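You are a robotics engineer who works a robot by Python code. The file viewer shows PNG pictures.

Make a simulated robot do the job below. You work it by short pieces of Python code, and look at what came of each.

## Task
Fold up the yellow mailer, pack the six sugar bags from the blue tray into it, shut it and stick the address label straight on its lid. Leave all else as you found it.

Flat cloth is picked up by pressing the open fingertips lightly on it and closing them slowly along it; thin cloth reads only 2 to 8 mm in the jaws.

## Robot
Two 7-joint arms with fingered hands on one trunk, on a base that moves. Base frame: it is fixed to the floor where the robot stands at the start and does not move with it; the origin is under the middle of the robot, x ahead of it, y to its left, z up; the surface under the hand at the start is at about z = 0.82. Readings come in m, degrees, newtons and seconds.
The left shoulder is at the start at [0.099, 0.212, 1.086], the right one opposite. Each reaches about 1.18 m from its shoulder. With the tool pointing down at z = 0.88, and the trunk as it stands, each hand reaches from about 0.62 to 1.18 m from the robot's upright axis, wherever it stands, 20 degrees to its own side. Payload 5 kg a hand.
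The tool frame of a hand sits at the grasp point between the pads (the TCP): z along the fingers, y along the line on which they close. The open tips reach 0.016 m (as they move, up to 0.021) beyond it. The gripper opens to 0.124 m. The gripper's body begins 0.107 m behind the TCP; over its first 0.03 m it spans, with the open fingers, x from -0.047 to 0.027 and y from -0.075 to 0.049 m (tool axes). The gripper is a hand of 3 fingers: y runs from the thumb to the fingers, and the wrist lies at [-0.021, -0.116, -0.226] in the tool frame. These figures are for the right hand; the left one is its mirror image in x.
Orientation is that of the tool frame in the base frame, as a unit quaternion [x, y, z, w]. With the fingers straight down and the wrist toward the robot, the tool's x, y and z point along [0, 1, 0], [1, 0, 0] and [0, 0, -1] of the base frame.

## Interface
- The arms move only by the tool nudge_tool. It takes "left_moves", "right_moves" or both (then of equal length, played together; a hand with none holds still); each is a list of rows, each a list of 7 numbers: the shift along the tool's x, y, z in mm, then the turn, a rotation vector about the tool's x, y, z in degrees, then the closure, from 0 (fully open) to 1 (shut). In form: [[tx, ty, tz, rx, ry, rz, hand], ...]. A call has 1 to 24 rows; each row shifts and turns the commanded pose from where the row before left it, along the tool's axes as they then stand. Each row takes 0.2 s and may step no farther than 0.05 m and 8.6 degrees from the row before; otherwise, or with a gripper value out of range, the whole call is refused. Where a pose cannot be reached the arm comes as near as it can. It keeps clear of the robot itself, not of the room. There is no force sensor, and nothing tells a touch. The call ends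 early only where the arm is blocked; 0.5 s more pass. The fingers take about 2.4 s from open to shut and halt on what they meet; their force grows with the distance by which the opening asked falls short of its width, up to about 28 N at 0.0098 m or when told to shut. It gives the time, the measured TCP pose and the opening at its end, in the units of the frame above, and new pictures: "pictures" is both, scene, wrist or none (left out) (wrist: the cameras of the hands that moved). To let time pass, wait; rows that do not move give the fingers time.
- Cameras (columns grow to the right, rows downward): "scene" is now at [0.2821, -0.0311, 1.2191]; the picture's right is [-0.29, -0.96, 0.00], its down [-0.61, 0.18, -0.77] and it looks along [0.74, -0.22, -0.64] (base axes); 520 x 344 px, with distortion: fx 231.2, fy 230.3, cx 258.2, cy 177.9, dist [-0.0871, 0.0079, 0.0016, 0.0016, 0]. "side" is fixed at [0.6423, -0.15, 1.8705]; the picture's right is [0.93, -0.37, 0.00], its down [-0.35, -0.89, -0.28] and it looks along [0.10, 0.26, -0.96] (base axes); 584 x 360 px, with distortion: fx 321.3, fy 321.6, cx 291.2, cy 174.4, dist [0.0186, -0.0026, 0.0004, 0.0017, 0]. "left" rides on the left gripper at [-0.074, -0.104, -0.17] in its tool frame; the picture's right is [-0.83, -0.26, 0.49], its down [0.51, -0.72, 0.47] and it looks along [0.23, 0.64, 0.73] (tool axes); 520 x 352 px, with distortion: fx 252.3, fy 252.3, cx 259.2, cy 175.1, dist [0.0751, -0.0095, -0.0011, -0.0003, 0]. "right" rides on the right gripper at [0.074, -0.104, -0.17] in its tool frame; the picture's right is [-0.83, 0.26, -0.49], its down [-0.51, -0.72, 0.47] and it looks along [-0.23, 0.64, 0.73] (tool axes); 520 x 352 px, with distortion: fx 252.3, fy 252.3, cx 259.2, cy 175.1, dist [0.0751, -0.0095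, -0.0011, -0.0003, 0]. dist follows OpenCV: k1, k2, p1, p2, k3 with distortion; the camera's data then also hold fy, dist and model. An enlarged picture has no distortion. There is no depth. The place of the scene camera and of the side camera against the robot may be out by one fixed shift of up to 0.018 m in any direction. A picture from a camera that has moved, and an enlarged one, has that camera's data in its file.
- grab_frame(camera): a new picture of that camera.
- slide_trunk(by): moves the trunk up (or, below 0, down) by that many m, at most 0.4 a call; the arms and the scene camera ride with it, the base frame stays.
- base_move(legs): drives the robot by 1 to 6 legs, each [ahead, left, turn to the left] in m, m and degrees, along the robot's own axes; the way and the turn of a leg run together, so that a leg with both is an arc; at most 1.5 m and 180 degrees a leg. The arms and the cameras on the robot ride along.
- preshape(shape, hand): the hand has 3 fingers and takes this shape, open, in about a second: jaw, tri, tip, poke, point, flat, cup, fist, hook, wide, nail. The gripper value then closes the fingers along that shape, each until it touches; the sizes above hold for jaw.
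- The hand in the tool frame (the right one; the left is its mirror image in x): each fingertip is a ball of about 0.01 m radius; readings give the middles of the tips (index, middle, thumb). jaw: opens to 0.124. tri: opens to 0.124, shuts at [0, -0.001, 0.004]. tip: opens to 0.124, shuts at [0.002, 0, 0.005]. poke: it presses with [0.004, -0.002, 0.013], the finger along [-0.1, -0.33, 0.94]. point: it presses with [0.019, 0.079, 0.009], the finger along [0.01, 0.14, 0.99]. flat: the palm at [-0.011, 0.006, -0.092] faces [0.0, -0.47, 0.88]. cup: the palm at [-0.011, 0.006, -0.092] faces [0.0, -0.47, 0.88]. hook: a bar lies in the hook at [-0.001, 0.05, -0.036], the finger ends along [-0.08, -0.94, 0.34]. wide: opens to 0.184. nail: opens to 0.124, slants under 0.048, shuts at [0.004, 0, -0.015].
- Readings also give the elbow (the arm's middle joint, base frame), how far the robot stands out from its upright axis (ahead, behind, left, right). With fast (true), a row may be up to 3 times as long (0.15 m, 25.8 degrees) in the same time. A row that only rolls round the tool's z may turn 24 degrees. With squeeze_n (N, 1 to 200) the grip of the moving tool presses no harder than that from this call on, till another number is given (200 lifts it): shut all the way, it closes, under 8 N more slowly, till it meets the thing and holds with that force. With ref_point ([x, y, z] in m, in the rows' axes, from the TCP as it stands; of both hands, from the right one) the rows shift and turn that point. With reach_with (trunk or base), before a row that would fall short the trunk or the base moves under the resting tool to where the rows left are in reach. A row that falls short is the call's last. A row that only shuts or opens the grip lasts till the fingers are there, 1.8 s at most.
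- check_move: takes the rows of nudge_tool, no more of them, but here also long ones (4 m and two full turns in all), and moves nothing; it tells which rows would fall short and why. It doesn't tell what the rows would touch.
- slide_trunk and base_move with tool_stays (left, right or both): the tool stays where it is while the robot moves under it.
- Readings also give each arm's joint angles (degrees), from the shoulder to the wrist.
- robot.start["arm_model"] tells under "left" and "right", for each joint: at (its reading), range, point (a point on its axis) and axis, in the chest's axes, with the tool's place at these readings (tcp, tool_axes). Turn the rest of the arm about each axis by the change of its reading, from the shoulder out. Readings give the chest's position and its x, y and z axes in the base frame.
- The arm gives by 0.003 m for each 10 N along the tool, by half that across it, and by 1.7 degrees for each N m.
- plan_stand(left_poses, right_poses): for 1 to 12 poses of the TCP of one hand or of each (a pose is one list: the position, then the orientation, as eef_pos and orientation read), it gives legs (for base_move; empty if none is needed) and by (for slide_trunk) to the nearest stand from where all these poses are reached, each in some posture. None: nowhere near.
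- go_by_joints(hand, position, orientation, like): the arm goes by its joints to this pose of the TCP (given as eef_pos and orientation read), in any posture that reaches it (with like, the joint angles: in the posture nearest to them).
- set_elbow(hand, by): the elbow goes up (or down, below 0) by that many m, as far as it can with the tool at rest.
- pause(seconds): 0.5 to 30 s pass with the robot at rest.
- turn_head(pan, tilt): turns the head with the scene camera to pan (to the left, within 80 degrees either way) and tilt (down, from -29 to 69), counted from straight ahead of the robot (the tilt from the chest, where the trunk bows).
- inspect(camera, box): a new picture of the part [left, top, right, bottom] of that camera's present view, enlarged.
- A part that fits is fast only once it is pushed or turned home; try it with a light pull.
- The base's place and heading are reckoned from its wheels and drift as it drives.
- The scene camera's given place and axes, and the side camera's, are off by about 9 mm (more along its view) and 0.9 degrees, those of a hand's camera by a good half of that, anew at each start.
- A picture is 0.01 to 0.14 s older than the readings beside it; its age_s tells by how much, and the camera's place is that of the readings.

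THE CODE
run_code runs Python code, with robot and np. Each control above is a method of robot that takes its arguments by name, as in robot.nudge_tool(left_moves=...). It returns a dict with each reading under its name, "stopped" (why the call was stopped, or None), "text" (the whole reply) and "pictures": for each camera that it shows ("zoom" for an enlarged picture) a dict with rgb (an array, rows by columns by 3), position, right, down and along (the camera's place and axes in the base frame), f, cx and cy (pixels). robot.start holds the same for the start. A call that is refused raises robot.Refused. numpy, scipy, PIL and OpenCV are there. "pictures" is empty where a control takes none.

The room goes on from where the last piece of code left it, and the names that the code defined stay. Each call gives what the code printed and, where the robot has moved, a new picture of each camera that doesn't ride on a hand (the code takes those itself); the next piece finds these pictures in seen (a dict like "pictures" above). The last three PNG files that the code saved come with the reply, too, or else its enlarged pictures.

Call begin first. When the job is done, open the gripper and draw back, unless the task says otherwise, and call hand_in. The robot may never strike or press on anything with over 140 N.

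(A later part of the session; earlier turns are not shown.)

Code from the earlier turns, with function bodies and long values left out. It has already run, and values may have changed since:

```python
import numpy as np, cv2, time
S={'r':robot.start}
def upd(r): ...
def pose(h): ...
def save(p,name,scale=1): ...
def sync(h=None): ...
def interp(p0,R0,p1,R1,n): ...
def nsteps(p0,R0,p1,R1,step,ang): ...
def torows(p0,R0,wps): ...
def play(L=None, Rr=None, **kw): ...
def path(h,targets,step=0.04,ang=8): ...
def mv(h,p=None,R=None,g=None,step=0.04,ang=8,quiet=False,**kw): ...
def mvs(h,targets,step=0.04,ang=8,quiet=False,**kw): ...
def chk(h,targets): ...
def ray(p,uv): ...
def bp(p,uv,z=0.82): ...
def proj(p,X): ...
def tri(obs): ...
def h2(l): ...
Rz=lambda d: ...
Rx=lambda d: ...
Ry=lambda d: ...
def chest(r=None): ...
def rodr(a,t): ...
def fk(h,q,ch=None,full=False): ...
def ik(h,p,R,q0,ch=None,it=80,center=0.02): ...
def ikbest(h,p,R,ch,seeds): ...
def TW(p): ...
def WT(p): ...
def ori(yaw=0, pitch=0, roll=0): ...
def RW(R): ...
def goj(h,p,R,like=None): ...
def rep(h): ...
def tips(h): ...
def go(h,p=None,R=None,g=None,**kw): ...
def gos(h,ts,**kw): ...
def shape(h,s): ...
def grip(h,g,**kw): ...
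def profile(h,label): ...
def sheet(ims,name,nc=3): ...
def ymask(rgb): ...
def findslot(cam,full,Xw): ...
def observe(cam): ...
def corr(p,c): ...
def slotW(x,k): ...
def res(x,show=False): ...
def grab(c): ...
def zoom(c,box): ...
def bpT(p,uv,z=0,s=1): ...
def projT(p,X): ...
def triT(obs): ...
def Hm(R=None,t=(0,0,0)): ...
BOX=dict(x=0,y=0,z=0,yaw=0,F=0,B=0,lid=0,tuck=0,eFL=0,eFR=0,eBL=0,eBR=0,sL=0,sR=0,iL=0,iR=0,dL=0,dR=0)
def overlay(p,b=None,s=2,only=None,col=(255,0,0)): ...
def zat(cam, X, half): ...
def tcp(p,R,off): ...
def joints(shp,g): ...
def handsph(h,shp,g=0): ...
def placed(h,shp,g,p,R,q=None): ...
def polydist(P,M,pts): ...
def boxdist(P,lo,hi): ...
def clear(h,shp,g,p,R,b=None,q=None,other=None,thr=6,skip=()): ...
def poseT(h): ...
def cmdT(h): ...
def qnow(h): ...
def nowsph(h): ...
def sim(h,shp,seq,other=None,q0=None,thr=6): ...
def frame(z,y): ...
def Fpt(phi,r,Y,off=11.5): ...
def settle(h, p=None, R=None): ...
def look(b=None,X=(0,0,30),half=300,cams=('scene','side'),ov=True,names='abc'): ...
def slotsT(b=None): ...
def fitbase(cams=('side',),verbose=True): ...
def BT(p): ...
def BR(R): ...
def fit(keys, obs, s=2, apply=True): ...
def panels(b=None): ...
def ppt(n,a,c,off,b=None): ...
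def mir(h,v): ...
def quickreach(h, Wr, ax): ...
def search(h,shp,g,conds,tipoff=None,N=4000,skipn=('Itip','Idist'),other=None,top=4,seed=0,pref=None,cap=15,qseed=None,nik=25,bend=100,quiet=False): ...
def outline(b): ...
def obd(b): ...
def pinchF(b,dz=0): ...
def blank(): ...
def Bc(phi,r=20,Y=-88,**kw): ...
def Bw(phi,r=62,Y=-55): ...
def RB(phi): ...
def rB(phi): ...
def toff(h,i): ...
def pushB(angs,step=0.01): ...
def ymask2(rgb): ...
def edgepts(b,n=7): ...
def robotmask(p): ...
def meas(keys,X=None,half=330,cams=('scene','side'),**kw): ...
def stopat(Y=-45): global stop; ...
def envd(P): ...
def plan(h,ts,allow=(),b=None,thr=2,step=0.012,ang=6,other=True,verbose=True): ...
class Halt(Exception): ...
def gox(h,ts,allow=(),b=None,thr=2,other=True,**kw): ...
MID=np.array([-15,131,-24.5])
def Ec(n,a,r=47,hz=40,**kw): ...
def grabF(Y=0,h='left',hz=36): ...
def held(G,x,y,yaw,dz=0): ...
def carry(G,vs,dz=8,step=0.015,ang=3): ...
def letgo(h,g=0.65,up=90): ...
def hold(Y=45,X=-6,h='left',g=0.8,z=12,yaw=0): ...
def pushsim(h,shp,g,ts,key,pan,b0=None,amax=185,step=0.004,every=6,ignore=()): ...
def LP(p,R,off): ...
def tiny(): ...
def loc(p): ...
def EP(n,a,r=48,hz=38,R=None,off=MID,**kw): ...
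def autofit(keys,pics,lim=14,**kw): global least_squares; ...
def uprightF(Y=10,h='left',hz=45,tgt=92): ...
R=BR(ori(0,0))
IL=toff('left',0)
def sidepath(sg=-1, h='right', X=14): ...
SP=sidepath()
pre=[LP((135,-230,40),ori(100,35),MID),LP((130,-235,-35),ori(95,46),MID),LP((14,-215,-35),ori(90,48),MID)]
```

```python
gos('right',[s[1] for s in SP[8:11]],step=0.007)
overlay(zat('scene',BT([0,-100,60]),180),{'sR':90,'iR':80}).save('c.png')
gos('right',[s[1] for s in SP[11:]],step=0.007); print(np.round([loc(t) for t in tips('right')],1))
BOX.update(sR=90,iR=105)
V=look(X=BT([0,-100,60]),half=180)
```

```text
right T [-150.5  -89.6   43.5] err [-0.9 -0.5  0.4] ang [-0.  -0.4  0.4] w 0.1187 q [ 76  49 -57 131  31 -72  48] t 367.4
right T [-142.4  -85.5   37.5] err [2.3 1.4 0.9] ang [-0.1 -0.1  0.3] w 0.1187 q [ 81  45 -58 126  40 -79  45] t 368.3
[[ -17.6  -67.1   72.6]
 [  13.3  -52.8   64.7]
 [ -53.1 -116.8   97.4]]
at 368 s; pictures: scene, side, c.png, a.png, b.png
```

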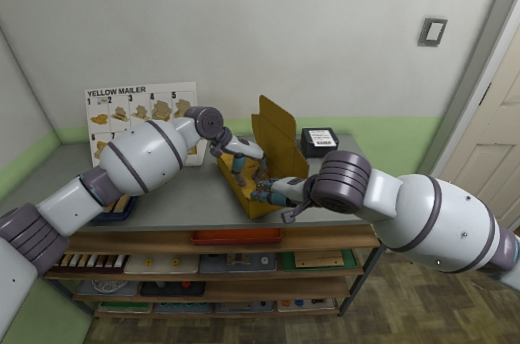

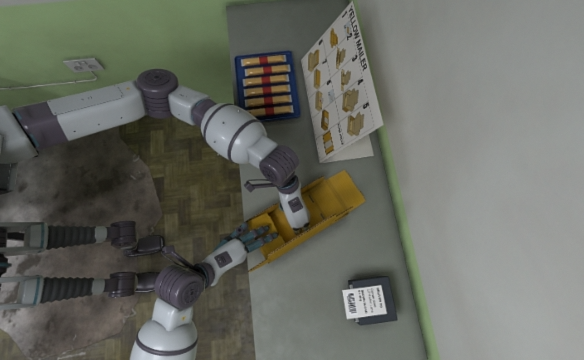

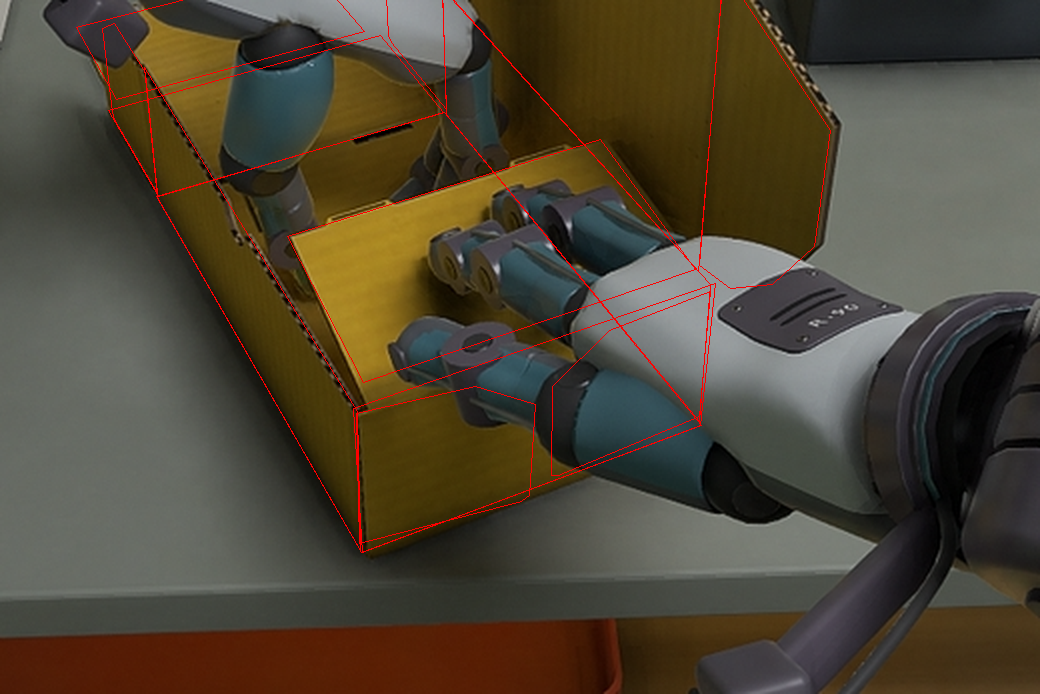

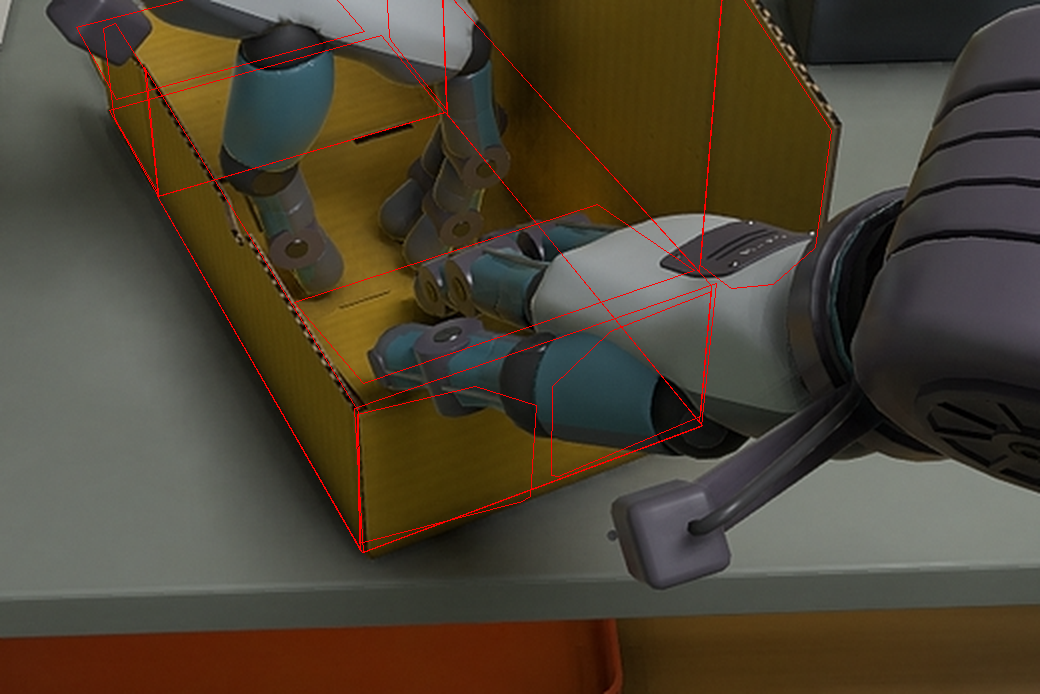

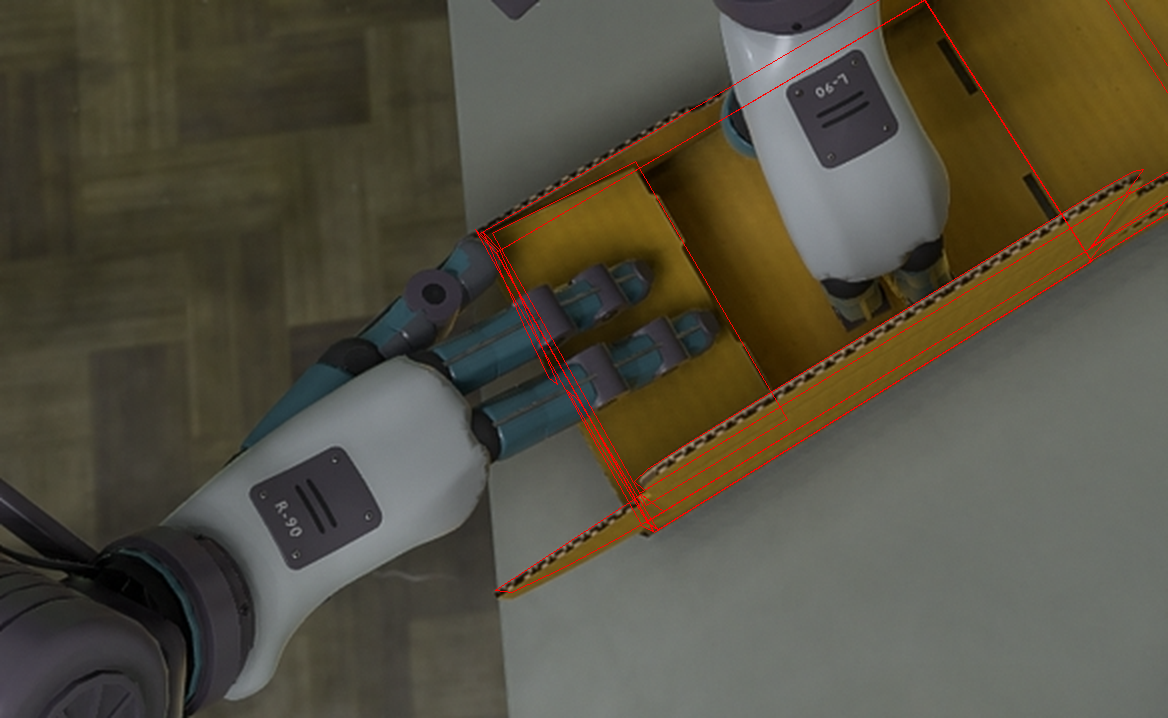

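```python
gos('right',[SP[11][1],SP[10][1],LP((14,-100,125),ori(90,12),MID),LP((10,-130,145),ori(90,8),MID),LP((10,-150,185),ori(95,0),MID)],step=0.01)
BOX.update(sR=62,iR=65)
V=meas(['sR','iR'],X=BT([0,-100,60]),half=200,cams=('scene','side','left'),lim=25)
```

```text
right T [-229.1 -130.9  160.6] err [-0.1  1.6  0.1] ang [-0.   0.   0.3] w 0.1187 q [ 88  54 -49 139  60 -86  44] t 372.7
sR=61.5(0.3) iR=66.2(4.2) med res 1.54 n 272
at 373 s; pictures: scene, side, a.png, b.png, c.png
```

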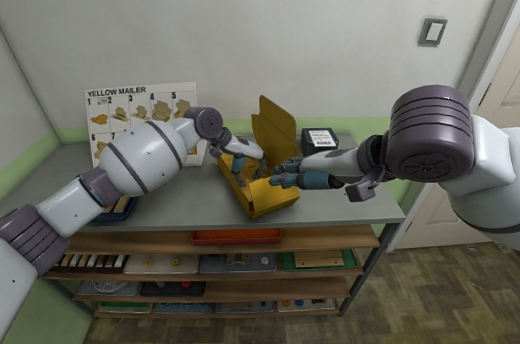

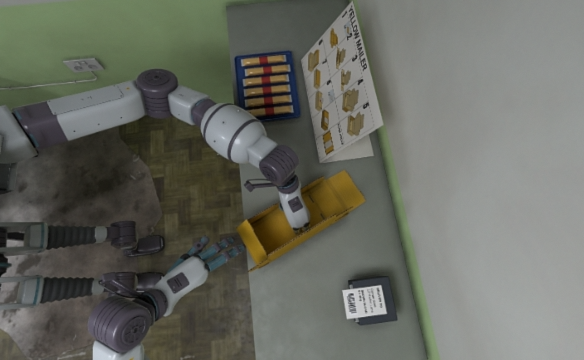

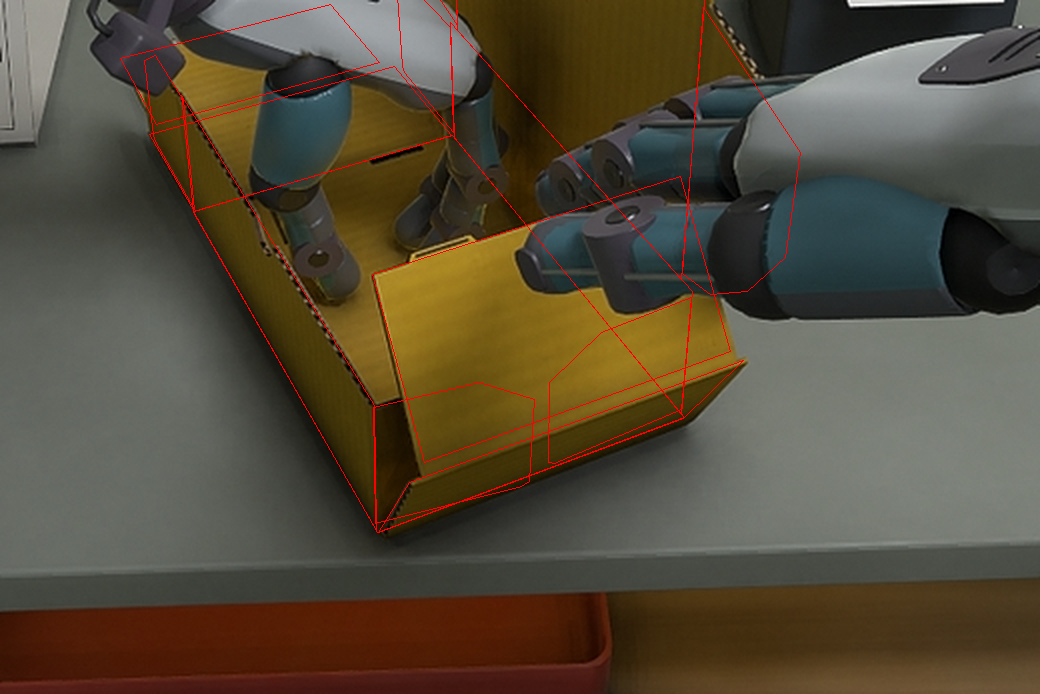

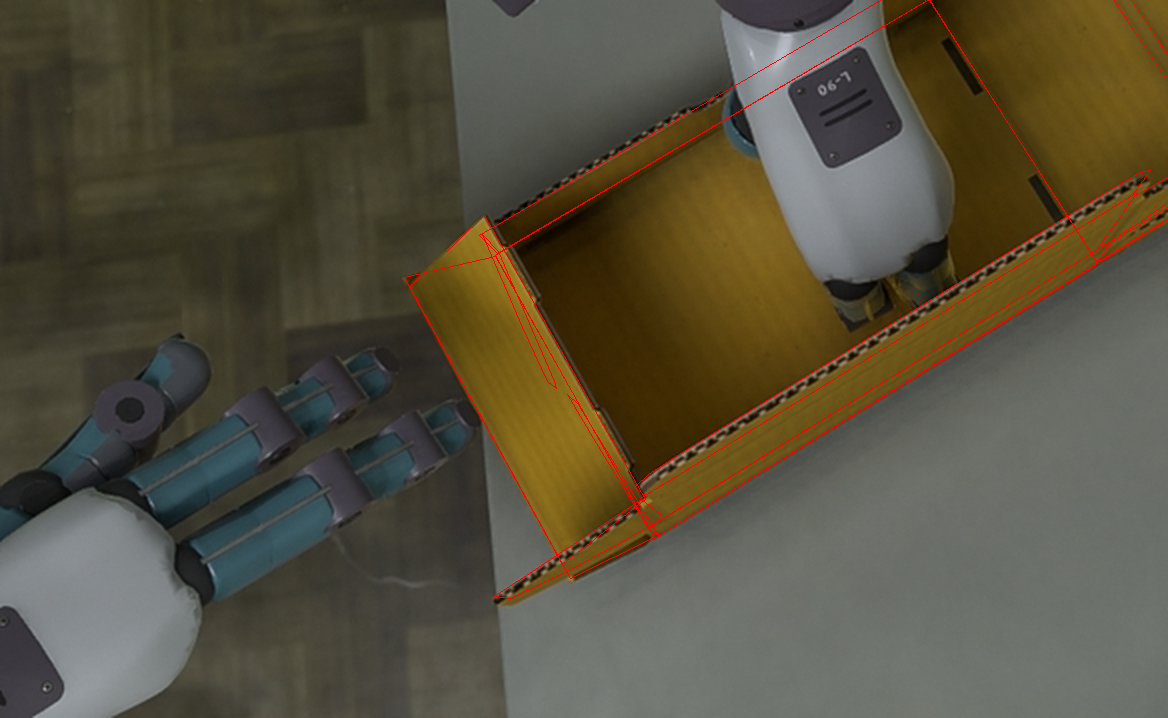

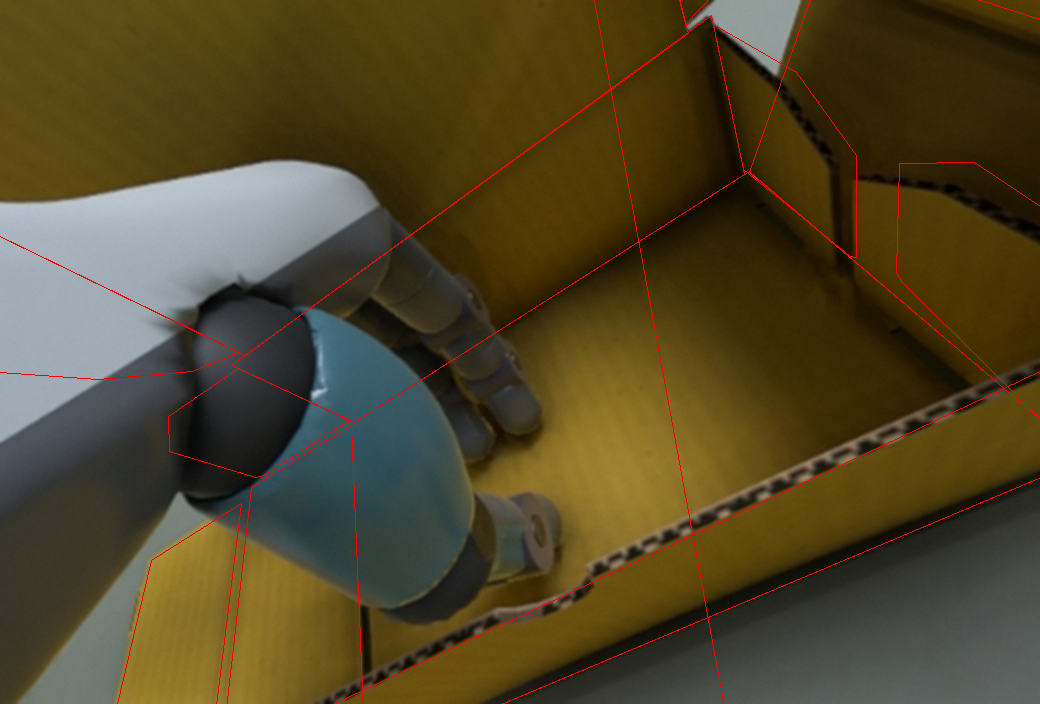

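```python
BOX.update(eFR=90,eBR=91)
def pinchpose(T,Fi,sg=-1,X=-3):
    # thumb tip centre T and finger tip centre Fi as (outward distance from box middle, Z)
    T=np.array(T,float); Fi=np.array(Fi,float); d=np.array([T[0]-Fi[0],Fi[1]-T[1]]); L=np.linalg.norm(d)
    pi=np.degrees(np.arctan2(d[1],d[0])); g=float(np.clip(1-(L-19.5)/124,0,1)); m=(T+Fi)/2; R=BR(ori(-90*sg,pi))
    return (tcp(BT([X,sg*m[0],m[1]]),R,[0,0,4]),R,g)
def Fi(be,r=50): a=np.radians(be); return (109-r*np.sin(a)+11.5*np.cos(a),73+r*np.cos(a)+11.5*np.sin(a))
def rollpath(sg=-1):
    o=[((61,66),pinchpose((175,48),(118,150),sg)),((61,66),pinchpose((153,48),(96,150),sg)),((90,66),pinchpose((126,50),(66,135),sg))]
    for be,r,zt in [(66,50,50),(90,50,50),(105,50,47),(120,50,44),(135,50,39),(150,50,33),(165,50,28),(176,50,26)]:
        o.append(((90,be),pinchpose((126,zt),Fi(be,r),sg)))
    return o
RP=rollpath()
sim('right','jaw',[(p,R,g,{'sR':k[0],'iR':k[1]}) for k,(p,R,g) in RP],nowsph('left'),thr=4)
print([round(t[1][2],2) for t in RP]); tiny()
```

```text
[-112.  -70.  101.] {'sR': 61, 'iR': 66} IK ok 14 [ 43  41 -37 130 -33 -31  68] []
[-92. -62. 101.] {'sR': 61, 'iR': 66} IK ok 17 [ 45  39 -37 127 -31 -30  66] ['sR-Ttip 2']
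[-66. -50.  95.] {'sR': 90, 'iR': 66} IK ok 19 [ 53  39 -43 125 -20 -36  61] ['sR-Ttip 3']
[-66. -50.  80.] {'sR': 90, 'iR': 66} IK ok 18 [ 62  42 -49 126  -4 -47  55] ['sR-Ttip 3', 'iR-Itip -7']
[-61. -48.  71.] {'sR': 90, 'iR': 90} IK ok 20 [ 74  42 -54 124  17 -60  48] ['sR-Ttip 2', 'iR-Itip -7']
[-60. -47.  63.] {'sR': 90, 'iR': 105} IK ok 23 [ 79  41 -57 121  26 -65  46] ['sR-Ttip 2', 'iR-Itip -7']
[-61. -48.  55.] {'sR': 90, 'iR': 120} IK ok 26 [ 85  41 -62 118  34 -69  46] ['sR-Ttip 2', 'iR-Itip -6']
[-63. -49.  46.] {'sR': 90, 'iR': 135} IK ok 28 [ 90  41 -66 116  40 -71  46] ['eFR-Ttip 4', 'sR-Ttip 2', 'iR-Itip -6']
[-67. -50.  38.] {'sR': 90, 'iR': 150} IK ok 29 [ 93  41 -70 115  43 -71  47] ['eFR-Ttip 4', 'sR-Ttip 2', 'iR-Itip -6']
[-72. -52.  32.] {'sR': 90, 'iR': 165} IK ok 30 [ 96  41 -73 114  47 -72  47] ['eFR-Ttip 3', 'sR-Ttip 1', 'iR-Itip -6']
[-76. -54.  29.] {'sR': 90, 'iR': 176} IK ok 32 [ 99  40 -75 112  50 -73  47] ['eFR-Itip 3', 'eBR-Mtip 2', 'sR-Ttip 1', 'iR-Mtip -6']
[0.21, 0.21, 0.32, 0.52, 0.55, 0.57, 0.61, 0.67, 0.74, 0.83, 0.9]
at 373 s; pictures: t.png
```

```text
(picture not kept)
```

```python
def rollpath(sg=-1,T=124.5):
    o=[((61,66),pinchpose((178,48),(116,148),sg)),((61,66),pinchpose((153,48),(92,148),sg)),((90,66),pinchpose((T,50),(66,135),sg))]
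    for be,r,zt in [(66,50,50),(90,50,50),(105,50,47),(120,50,44),(135,50,39),(150,50,33),(165,50,28),(176,50,26)]:
        o.append(((90,be),pinchpose((T,zt),Fi(be,r),sg)))
    return o
RP=rollpath()
shape('right','jaw'); grip('right',RP[0][1][2],squeeze_n=200)
p,R,g=RP[0][1]
gox('right',[(p+BR(Rz(0)).apply([0,-20,60]),R,g)]); settle('right'); gox('right',[RP[0][1],RP[1][1]],step=0.02,thr=-1)
gos('right',[RP[2][1]],step=0.006,ang=2); print(np.round([loc(t) for t in tips('right')],1))
overlay(zat('scene',BT([0,-100,60]),180),{'sR':90,'iR':66}).save('c.png')
gos('right',[t[1] for t in RP[3:7]],step=0.005,ang=2.5); print(np.round([loc(t) for t in tips('right')],1))
BOX.update(sR=90,iR=120)
V=look(X=BT([0,-100,60]),half=180,cams=('side','left'))
```

```text
right T [-131.   -78.1  161.2] err [0.  0.6 1.1] ang [-0.4  0.4  0.4] w 0.1 q [ 52  48 -41 137 -21 -41  65] t 376.9
right T [-88.9 -58.9 100.2] err [1.4 1.8 0.1] ang [-0.   0.2  0. ] w 0.0983 q [ 48  41 -41 128 -29 -34  67] t 379.7
right T [-64.5 -49.6  93.8] err [ 0.9 -0.  -1. ] ang [-0.1  0.4 -0.1] w 0.0847 q [ 54  40 -44 125 -23 -36  64] t 381.3
[[ -10.8  -64.6  131.2]
 [  12.5  -64.3  133. ]
 [  -2.5 -124.9   48.9]]
right T [-59.2 -46.7  55.3] err [1.1 0.6 0.4] ang [ 0.  -0.2 -0.1] w 0.0461 q [ 83  40 -59 118  33 -70  44] t 385.8
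[[ -11.6  -58.4   57.5]
 [  11.7  -58.3   57.5]
 [  -2.8 -125.1   43.8]]
at 386 s; pictures: scene, side, c.png, a.png, b.png
```

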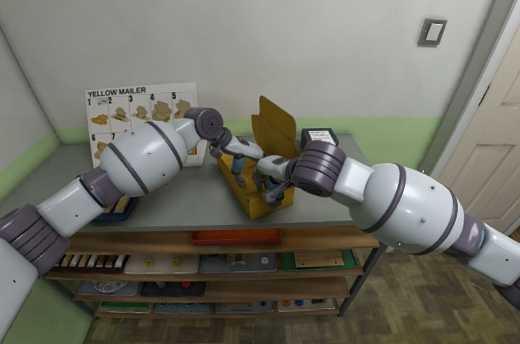

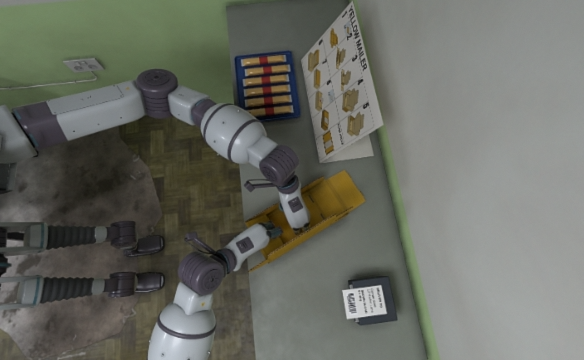

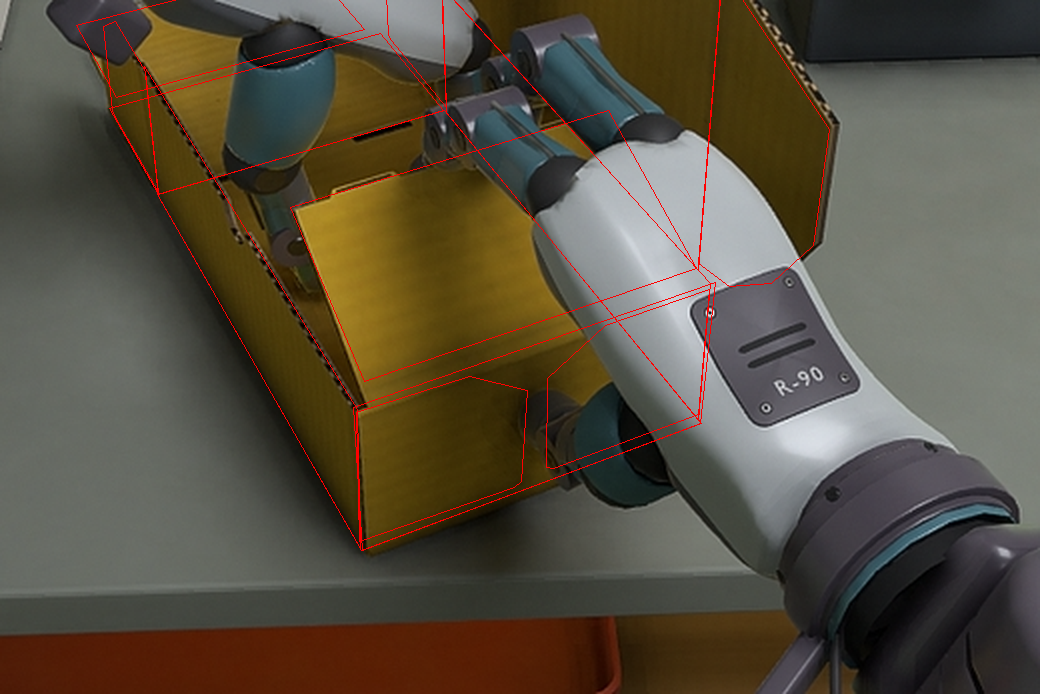

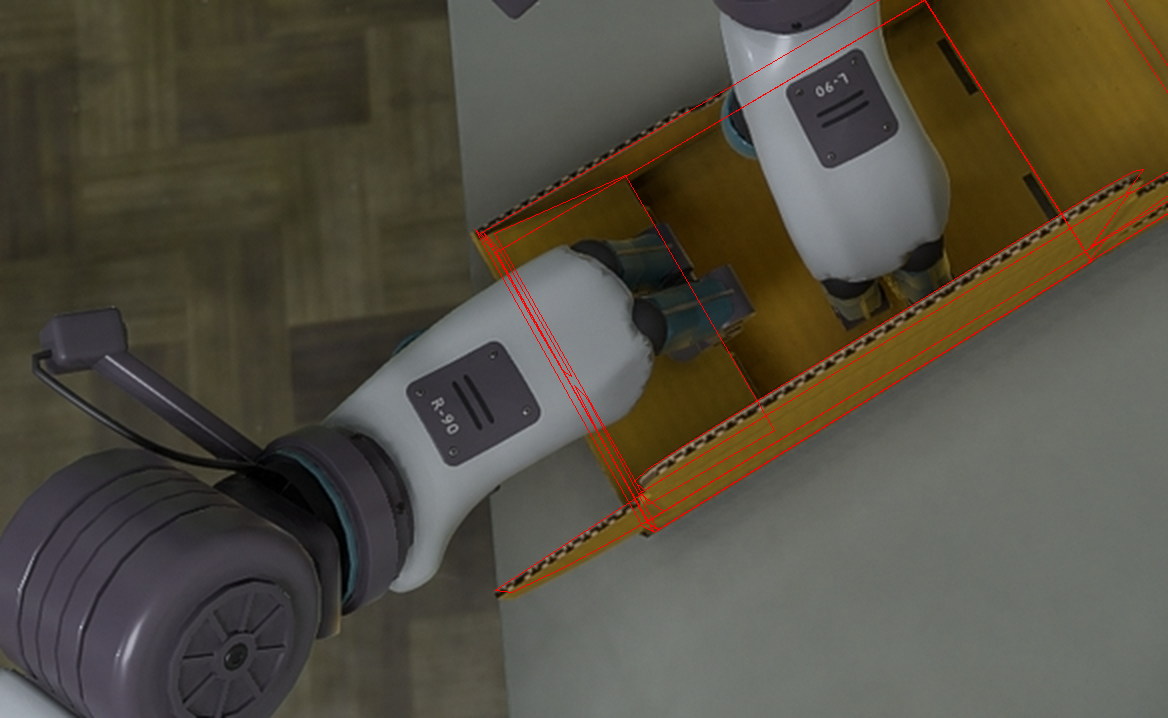

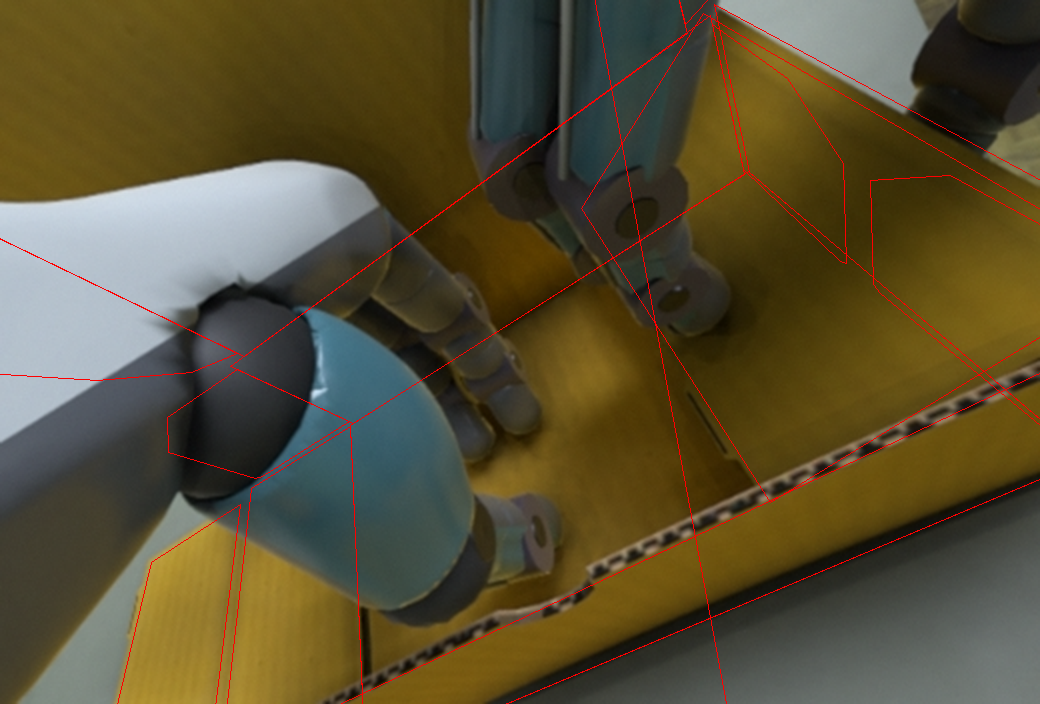

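```python
gos('right',[t[1] for t in RP[7:9]],step=0.004,ang=2.5); print(np.round([loc(t) for t in tips('right')],1))
save(zoom('left',[300,40,520,220]),'c.png',2)
gos('right',[t[1] for t in RP[9:11]],step=0.002,ang=2.5); print(np.round([loc(t) for t in tips('right')],1))
BOX.update(sR=90,iR=176)
save(zoom('left',[300,40,520,220]),'a.png',2); overlay(zat('side',BT([0,-100,40]),170),only=['base']).save('b.png')
```

```text
right T [-66.8 -50.1  38.5] err [-0.7 -0.1  0.3] ang [ 0.1  0.  -0. ] w 0.0345 q [ 86  38 -60 114  41 -76  42] t 387.6
[[ -12.5  -76.9   35.7]
 [  11.9  -75.2   35.6]
 [  -3.1 -124.1   34. ]]
right T [-72.  -53.3  35. ] err [2.9 0.6 6. ] ang [ 0.6 -0.9 -0. ] w 0.0237 q [ 87  37 -60 112  46 -80  40] t 390.2
[[ -11.5  -87.7   29.4]
 [  12.6  -86.9   31.4]
 [  -2.4 -124.5   33.7]]
at 390 s; pictures: scene, side, c.png, a.png, b.png
```

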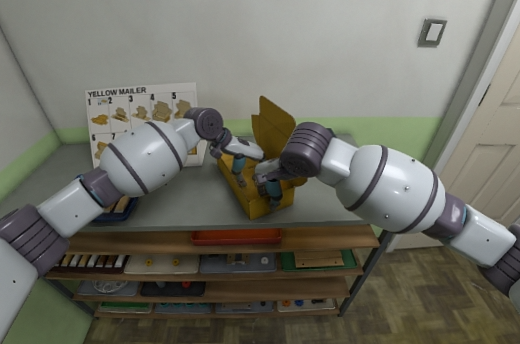

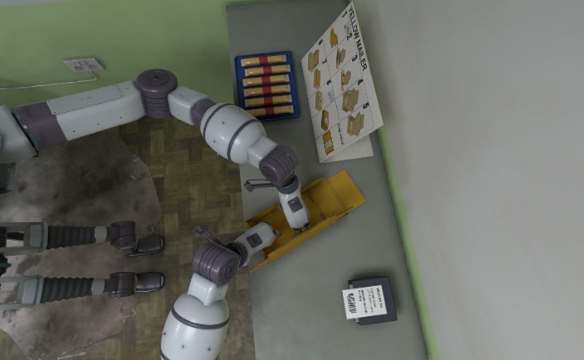

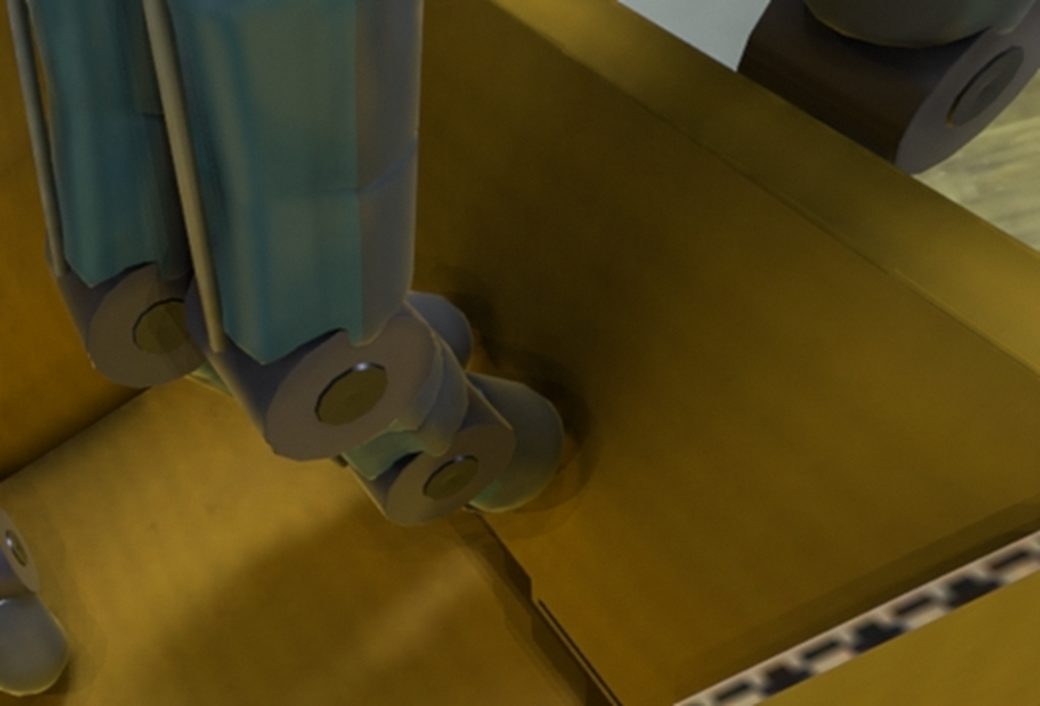

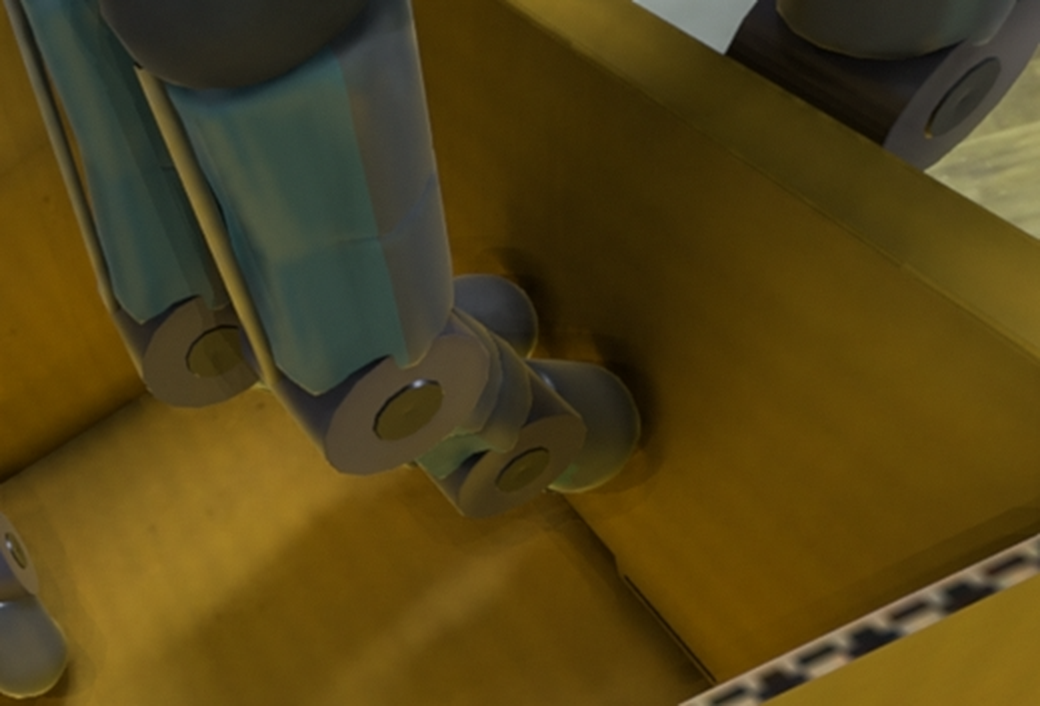

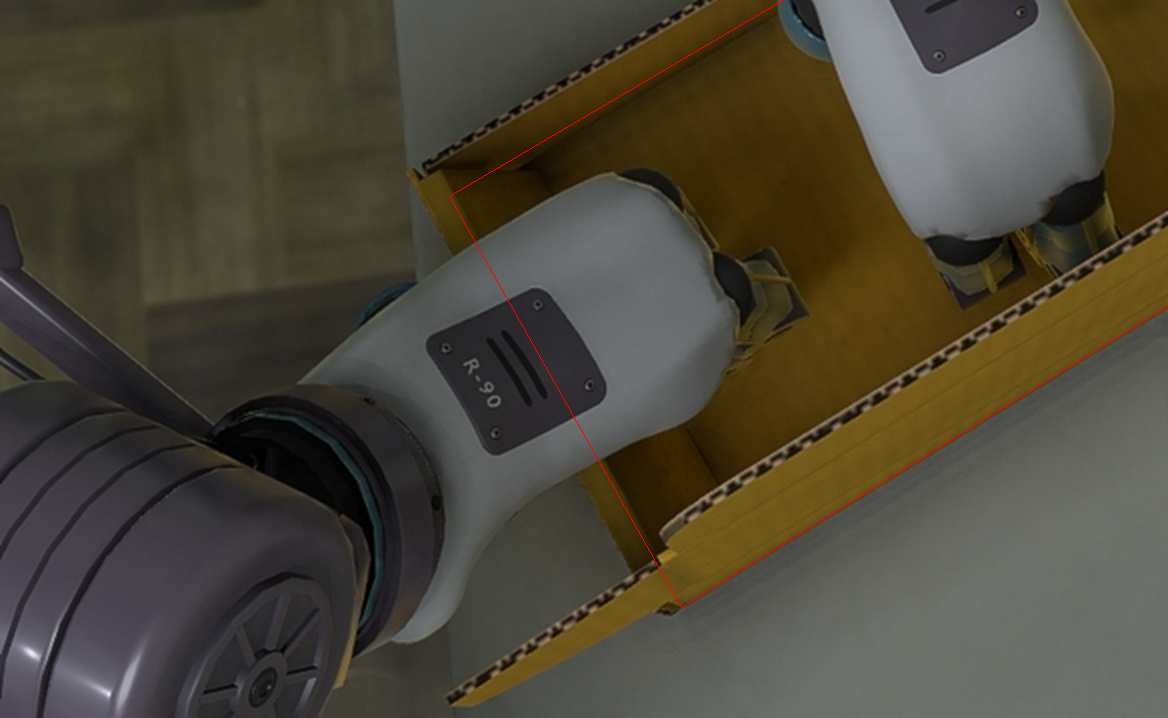

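```python
p,R=cmdT('right'); print(loc(p))
gos('right',[(p+[0,0,8],R)],step=0.003); print(np.round([loc(t) for t in tips('right')],1))
gos('right',[(BT(loc(p)+[0,0,9]),R,1.0)],step=0.003); upd(robot.pause(seconds=0.5)); rep('right'); print(np.round([loc(t) for t in tips('right')],1))
save(zoom('left',[300,40,520,220]),'a.png',2); overlay(zat('side',BT([0,-100,40]),170),only=['base']).save('b.png')
```

```text
[  -3.     -108.9981   28.9527]
right T [-72.6 -52.7  36.2] err [ 2.3  1.1 -0.8] ang [ 0.5 -0.6  0. ] w 0.0234 q [ 87  37 -60 112  46 -80  40] t 391.3
[[ -12.   -86.6   30.6]
 [  11.8  -85.7   31.6]
 [  -3.1 -124.8   35. ]]
right T [-72.7 -52.6  36.3] err [ 2.2  1.2 -1.7] ang [ 0.5 -0.6 -0. ] w 0.0229 q [ 87  37 -60 112  46 -80  40] t 391.6
right T [-72.8 -52.4  36.2] err [ 2.1  1.4 -1.8] ang [ 0.4 -0.6 -0.2] w 0.0229 q [ 87  37 -60 112  46 -81  40] t 392.1
[[ -12.3  -86.7   30.6]
 [  11.3  -87.9   30.9]
 [  -3.5 -125.    35. ]]
at 392 s; pictures: scene, side, a.png, b.png
```

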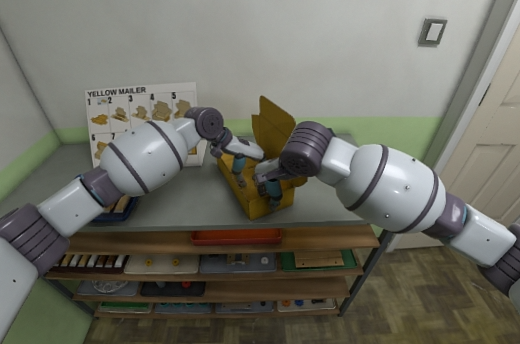

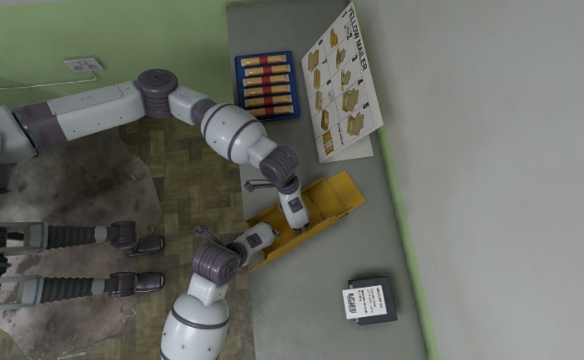

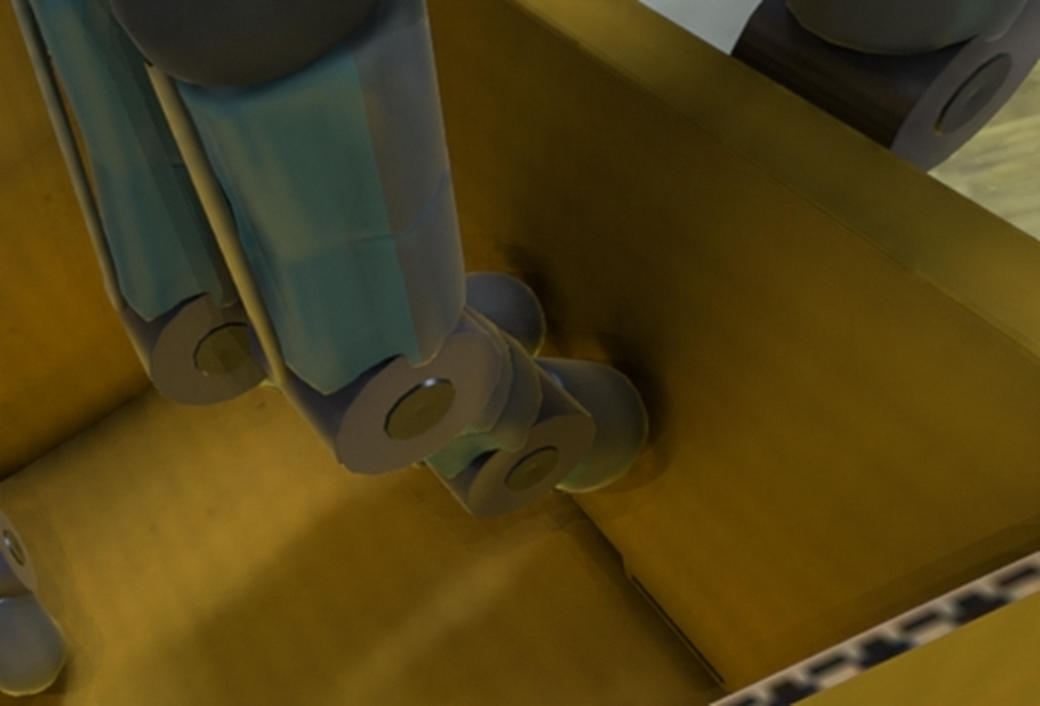

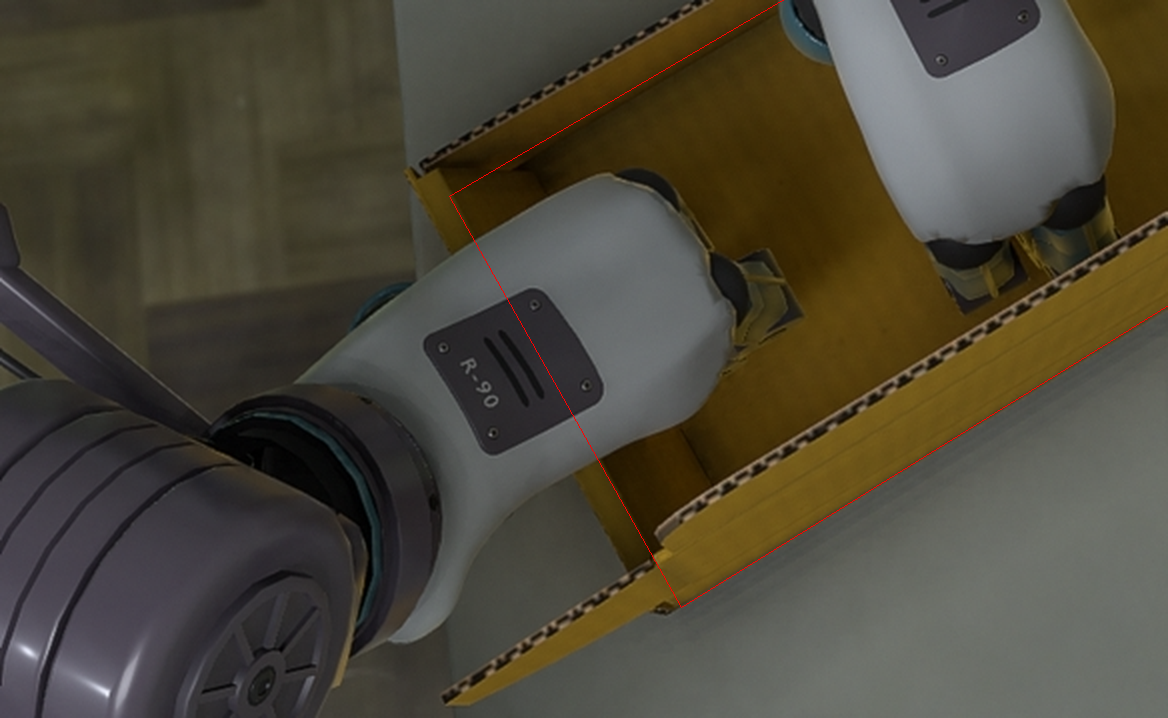

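```python
def zs(cam,X,half,name,b=None,only=('none',)):
    z=zat(cam,X,half); overlay(z,b,only=only).save(name); return z
zs('scene',BT([-55,-108,50]),70,'a.png'); zs('right',BT([-45,-108,50]),90,'b.png'); zs('left',BT([-15,-95,15]),55,'c.png')
```

```text
at 392 s; pictures: a.png, b.png, c.png
```

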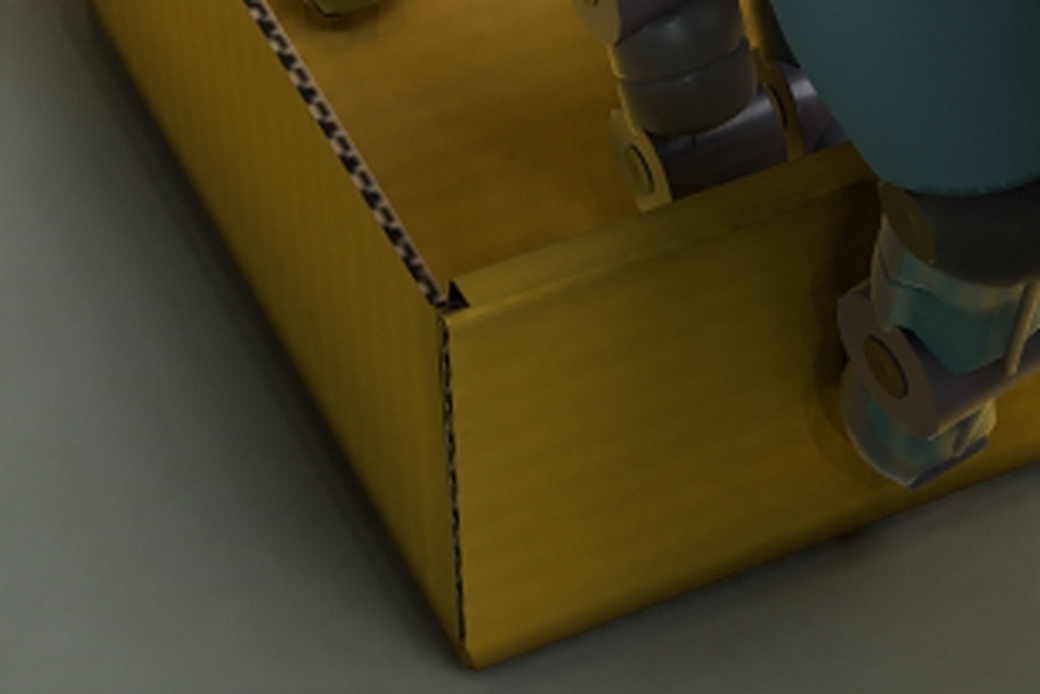

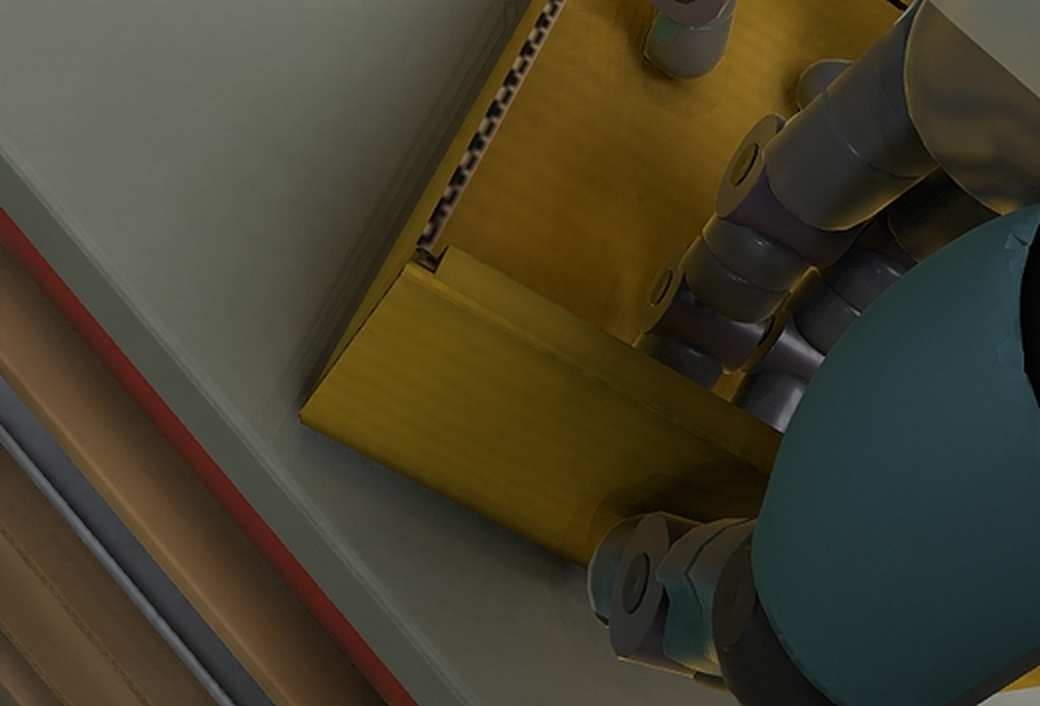

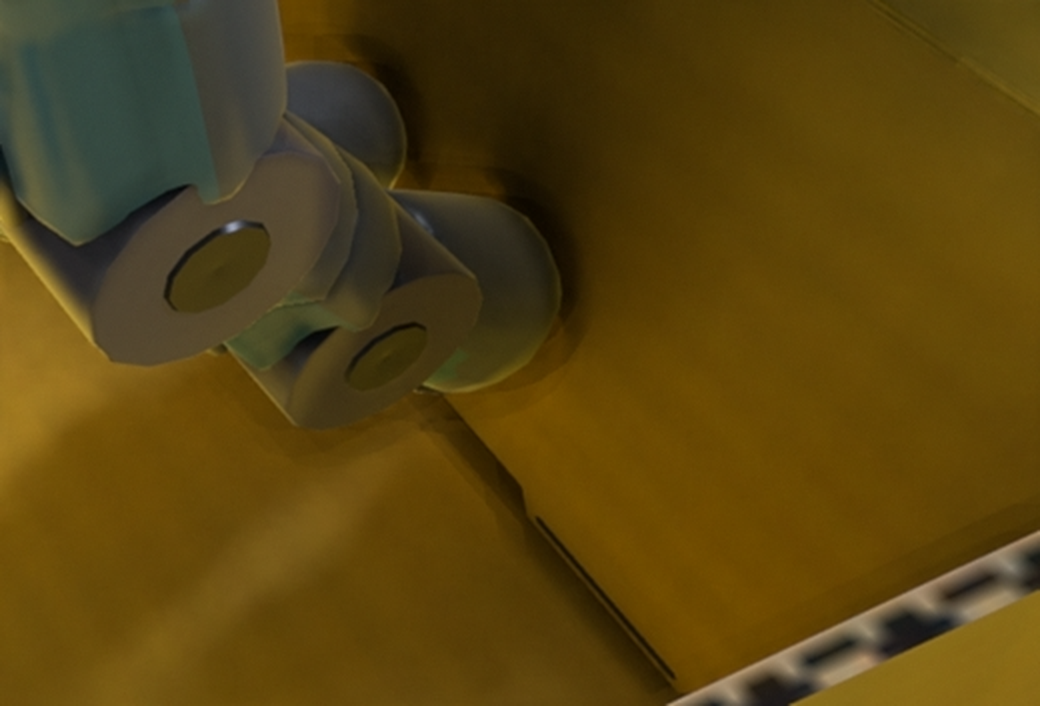

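```python
def tiltpinch(h,d,dz=0):
    p,R=cmdT(h); c=p+R.apply([0,-16,4]); R2=R*Rx(-d)
    if R2.apply([0,1,0])[2]<R.apply([0,1,0])[2] and d>0: R2=R*Rx(d)
    gos(h,[(c-R2.apply([0,-16,4])+[0,0,dz],R2)],step=0.002,ang=1.5); print(np.round([loc(t) for t in tips(h)],1).tolist())
for i in range(3):
    tiltpinch('right',5)
    if S['r']['right_width']<0.015: break
zs('left',BT([-15,-95,35]),75,'a.png'); zs('right',BT([-45,-108,50]),90,'b.png')
```

```text
right T [-76.1 -54.7  35.9] err [-0.9 -0.8 -3.5] ang [-0.   0.  -0.1] w 0.0171 q [ 86  39 -60 115  42 -77  42] t 393.5
[[-10.7, -98.6, 32.1], [13.1, -97.1, 33.4], [-4.2, -122.7, 34.3]]
right T [-75.3 -53.7  36.8] err [ 0.3  0.4 -3.9] ang [-0.3  0.2  0. ] w 0.0104 q [ 84  40 -60 118  38 -74  43] t 394.8
[[-12.3, -97.0, 33.8], [12.2, -96.7, 33.7], [-4.3, -121.1, 34.5]]
at 395 s; pictures: scene, side, a.png, b.png
```

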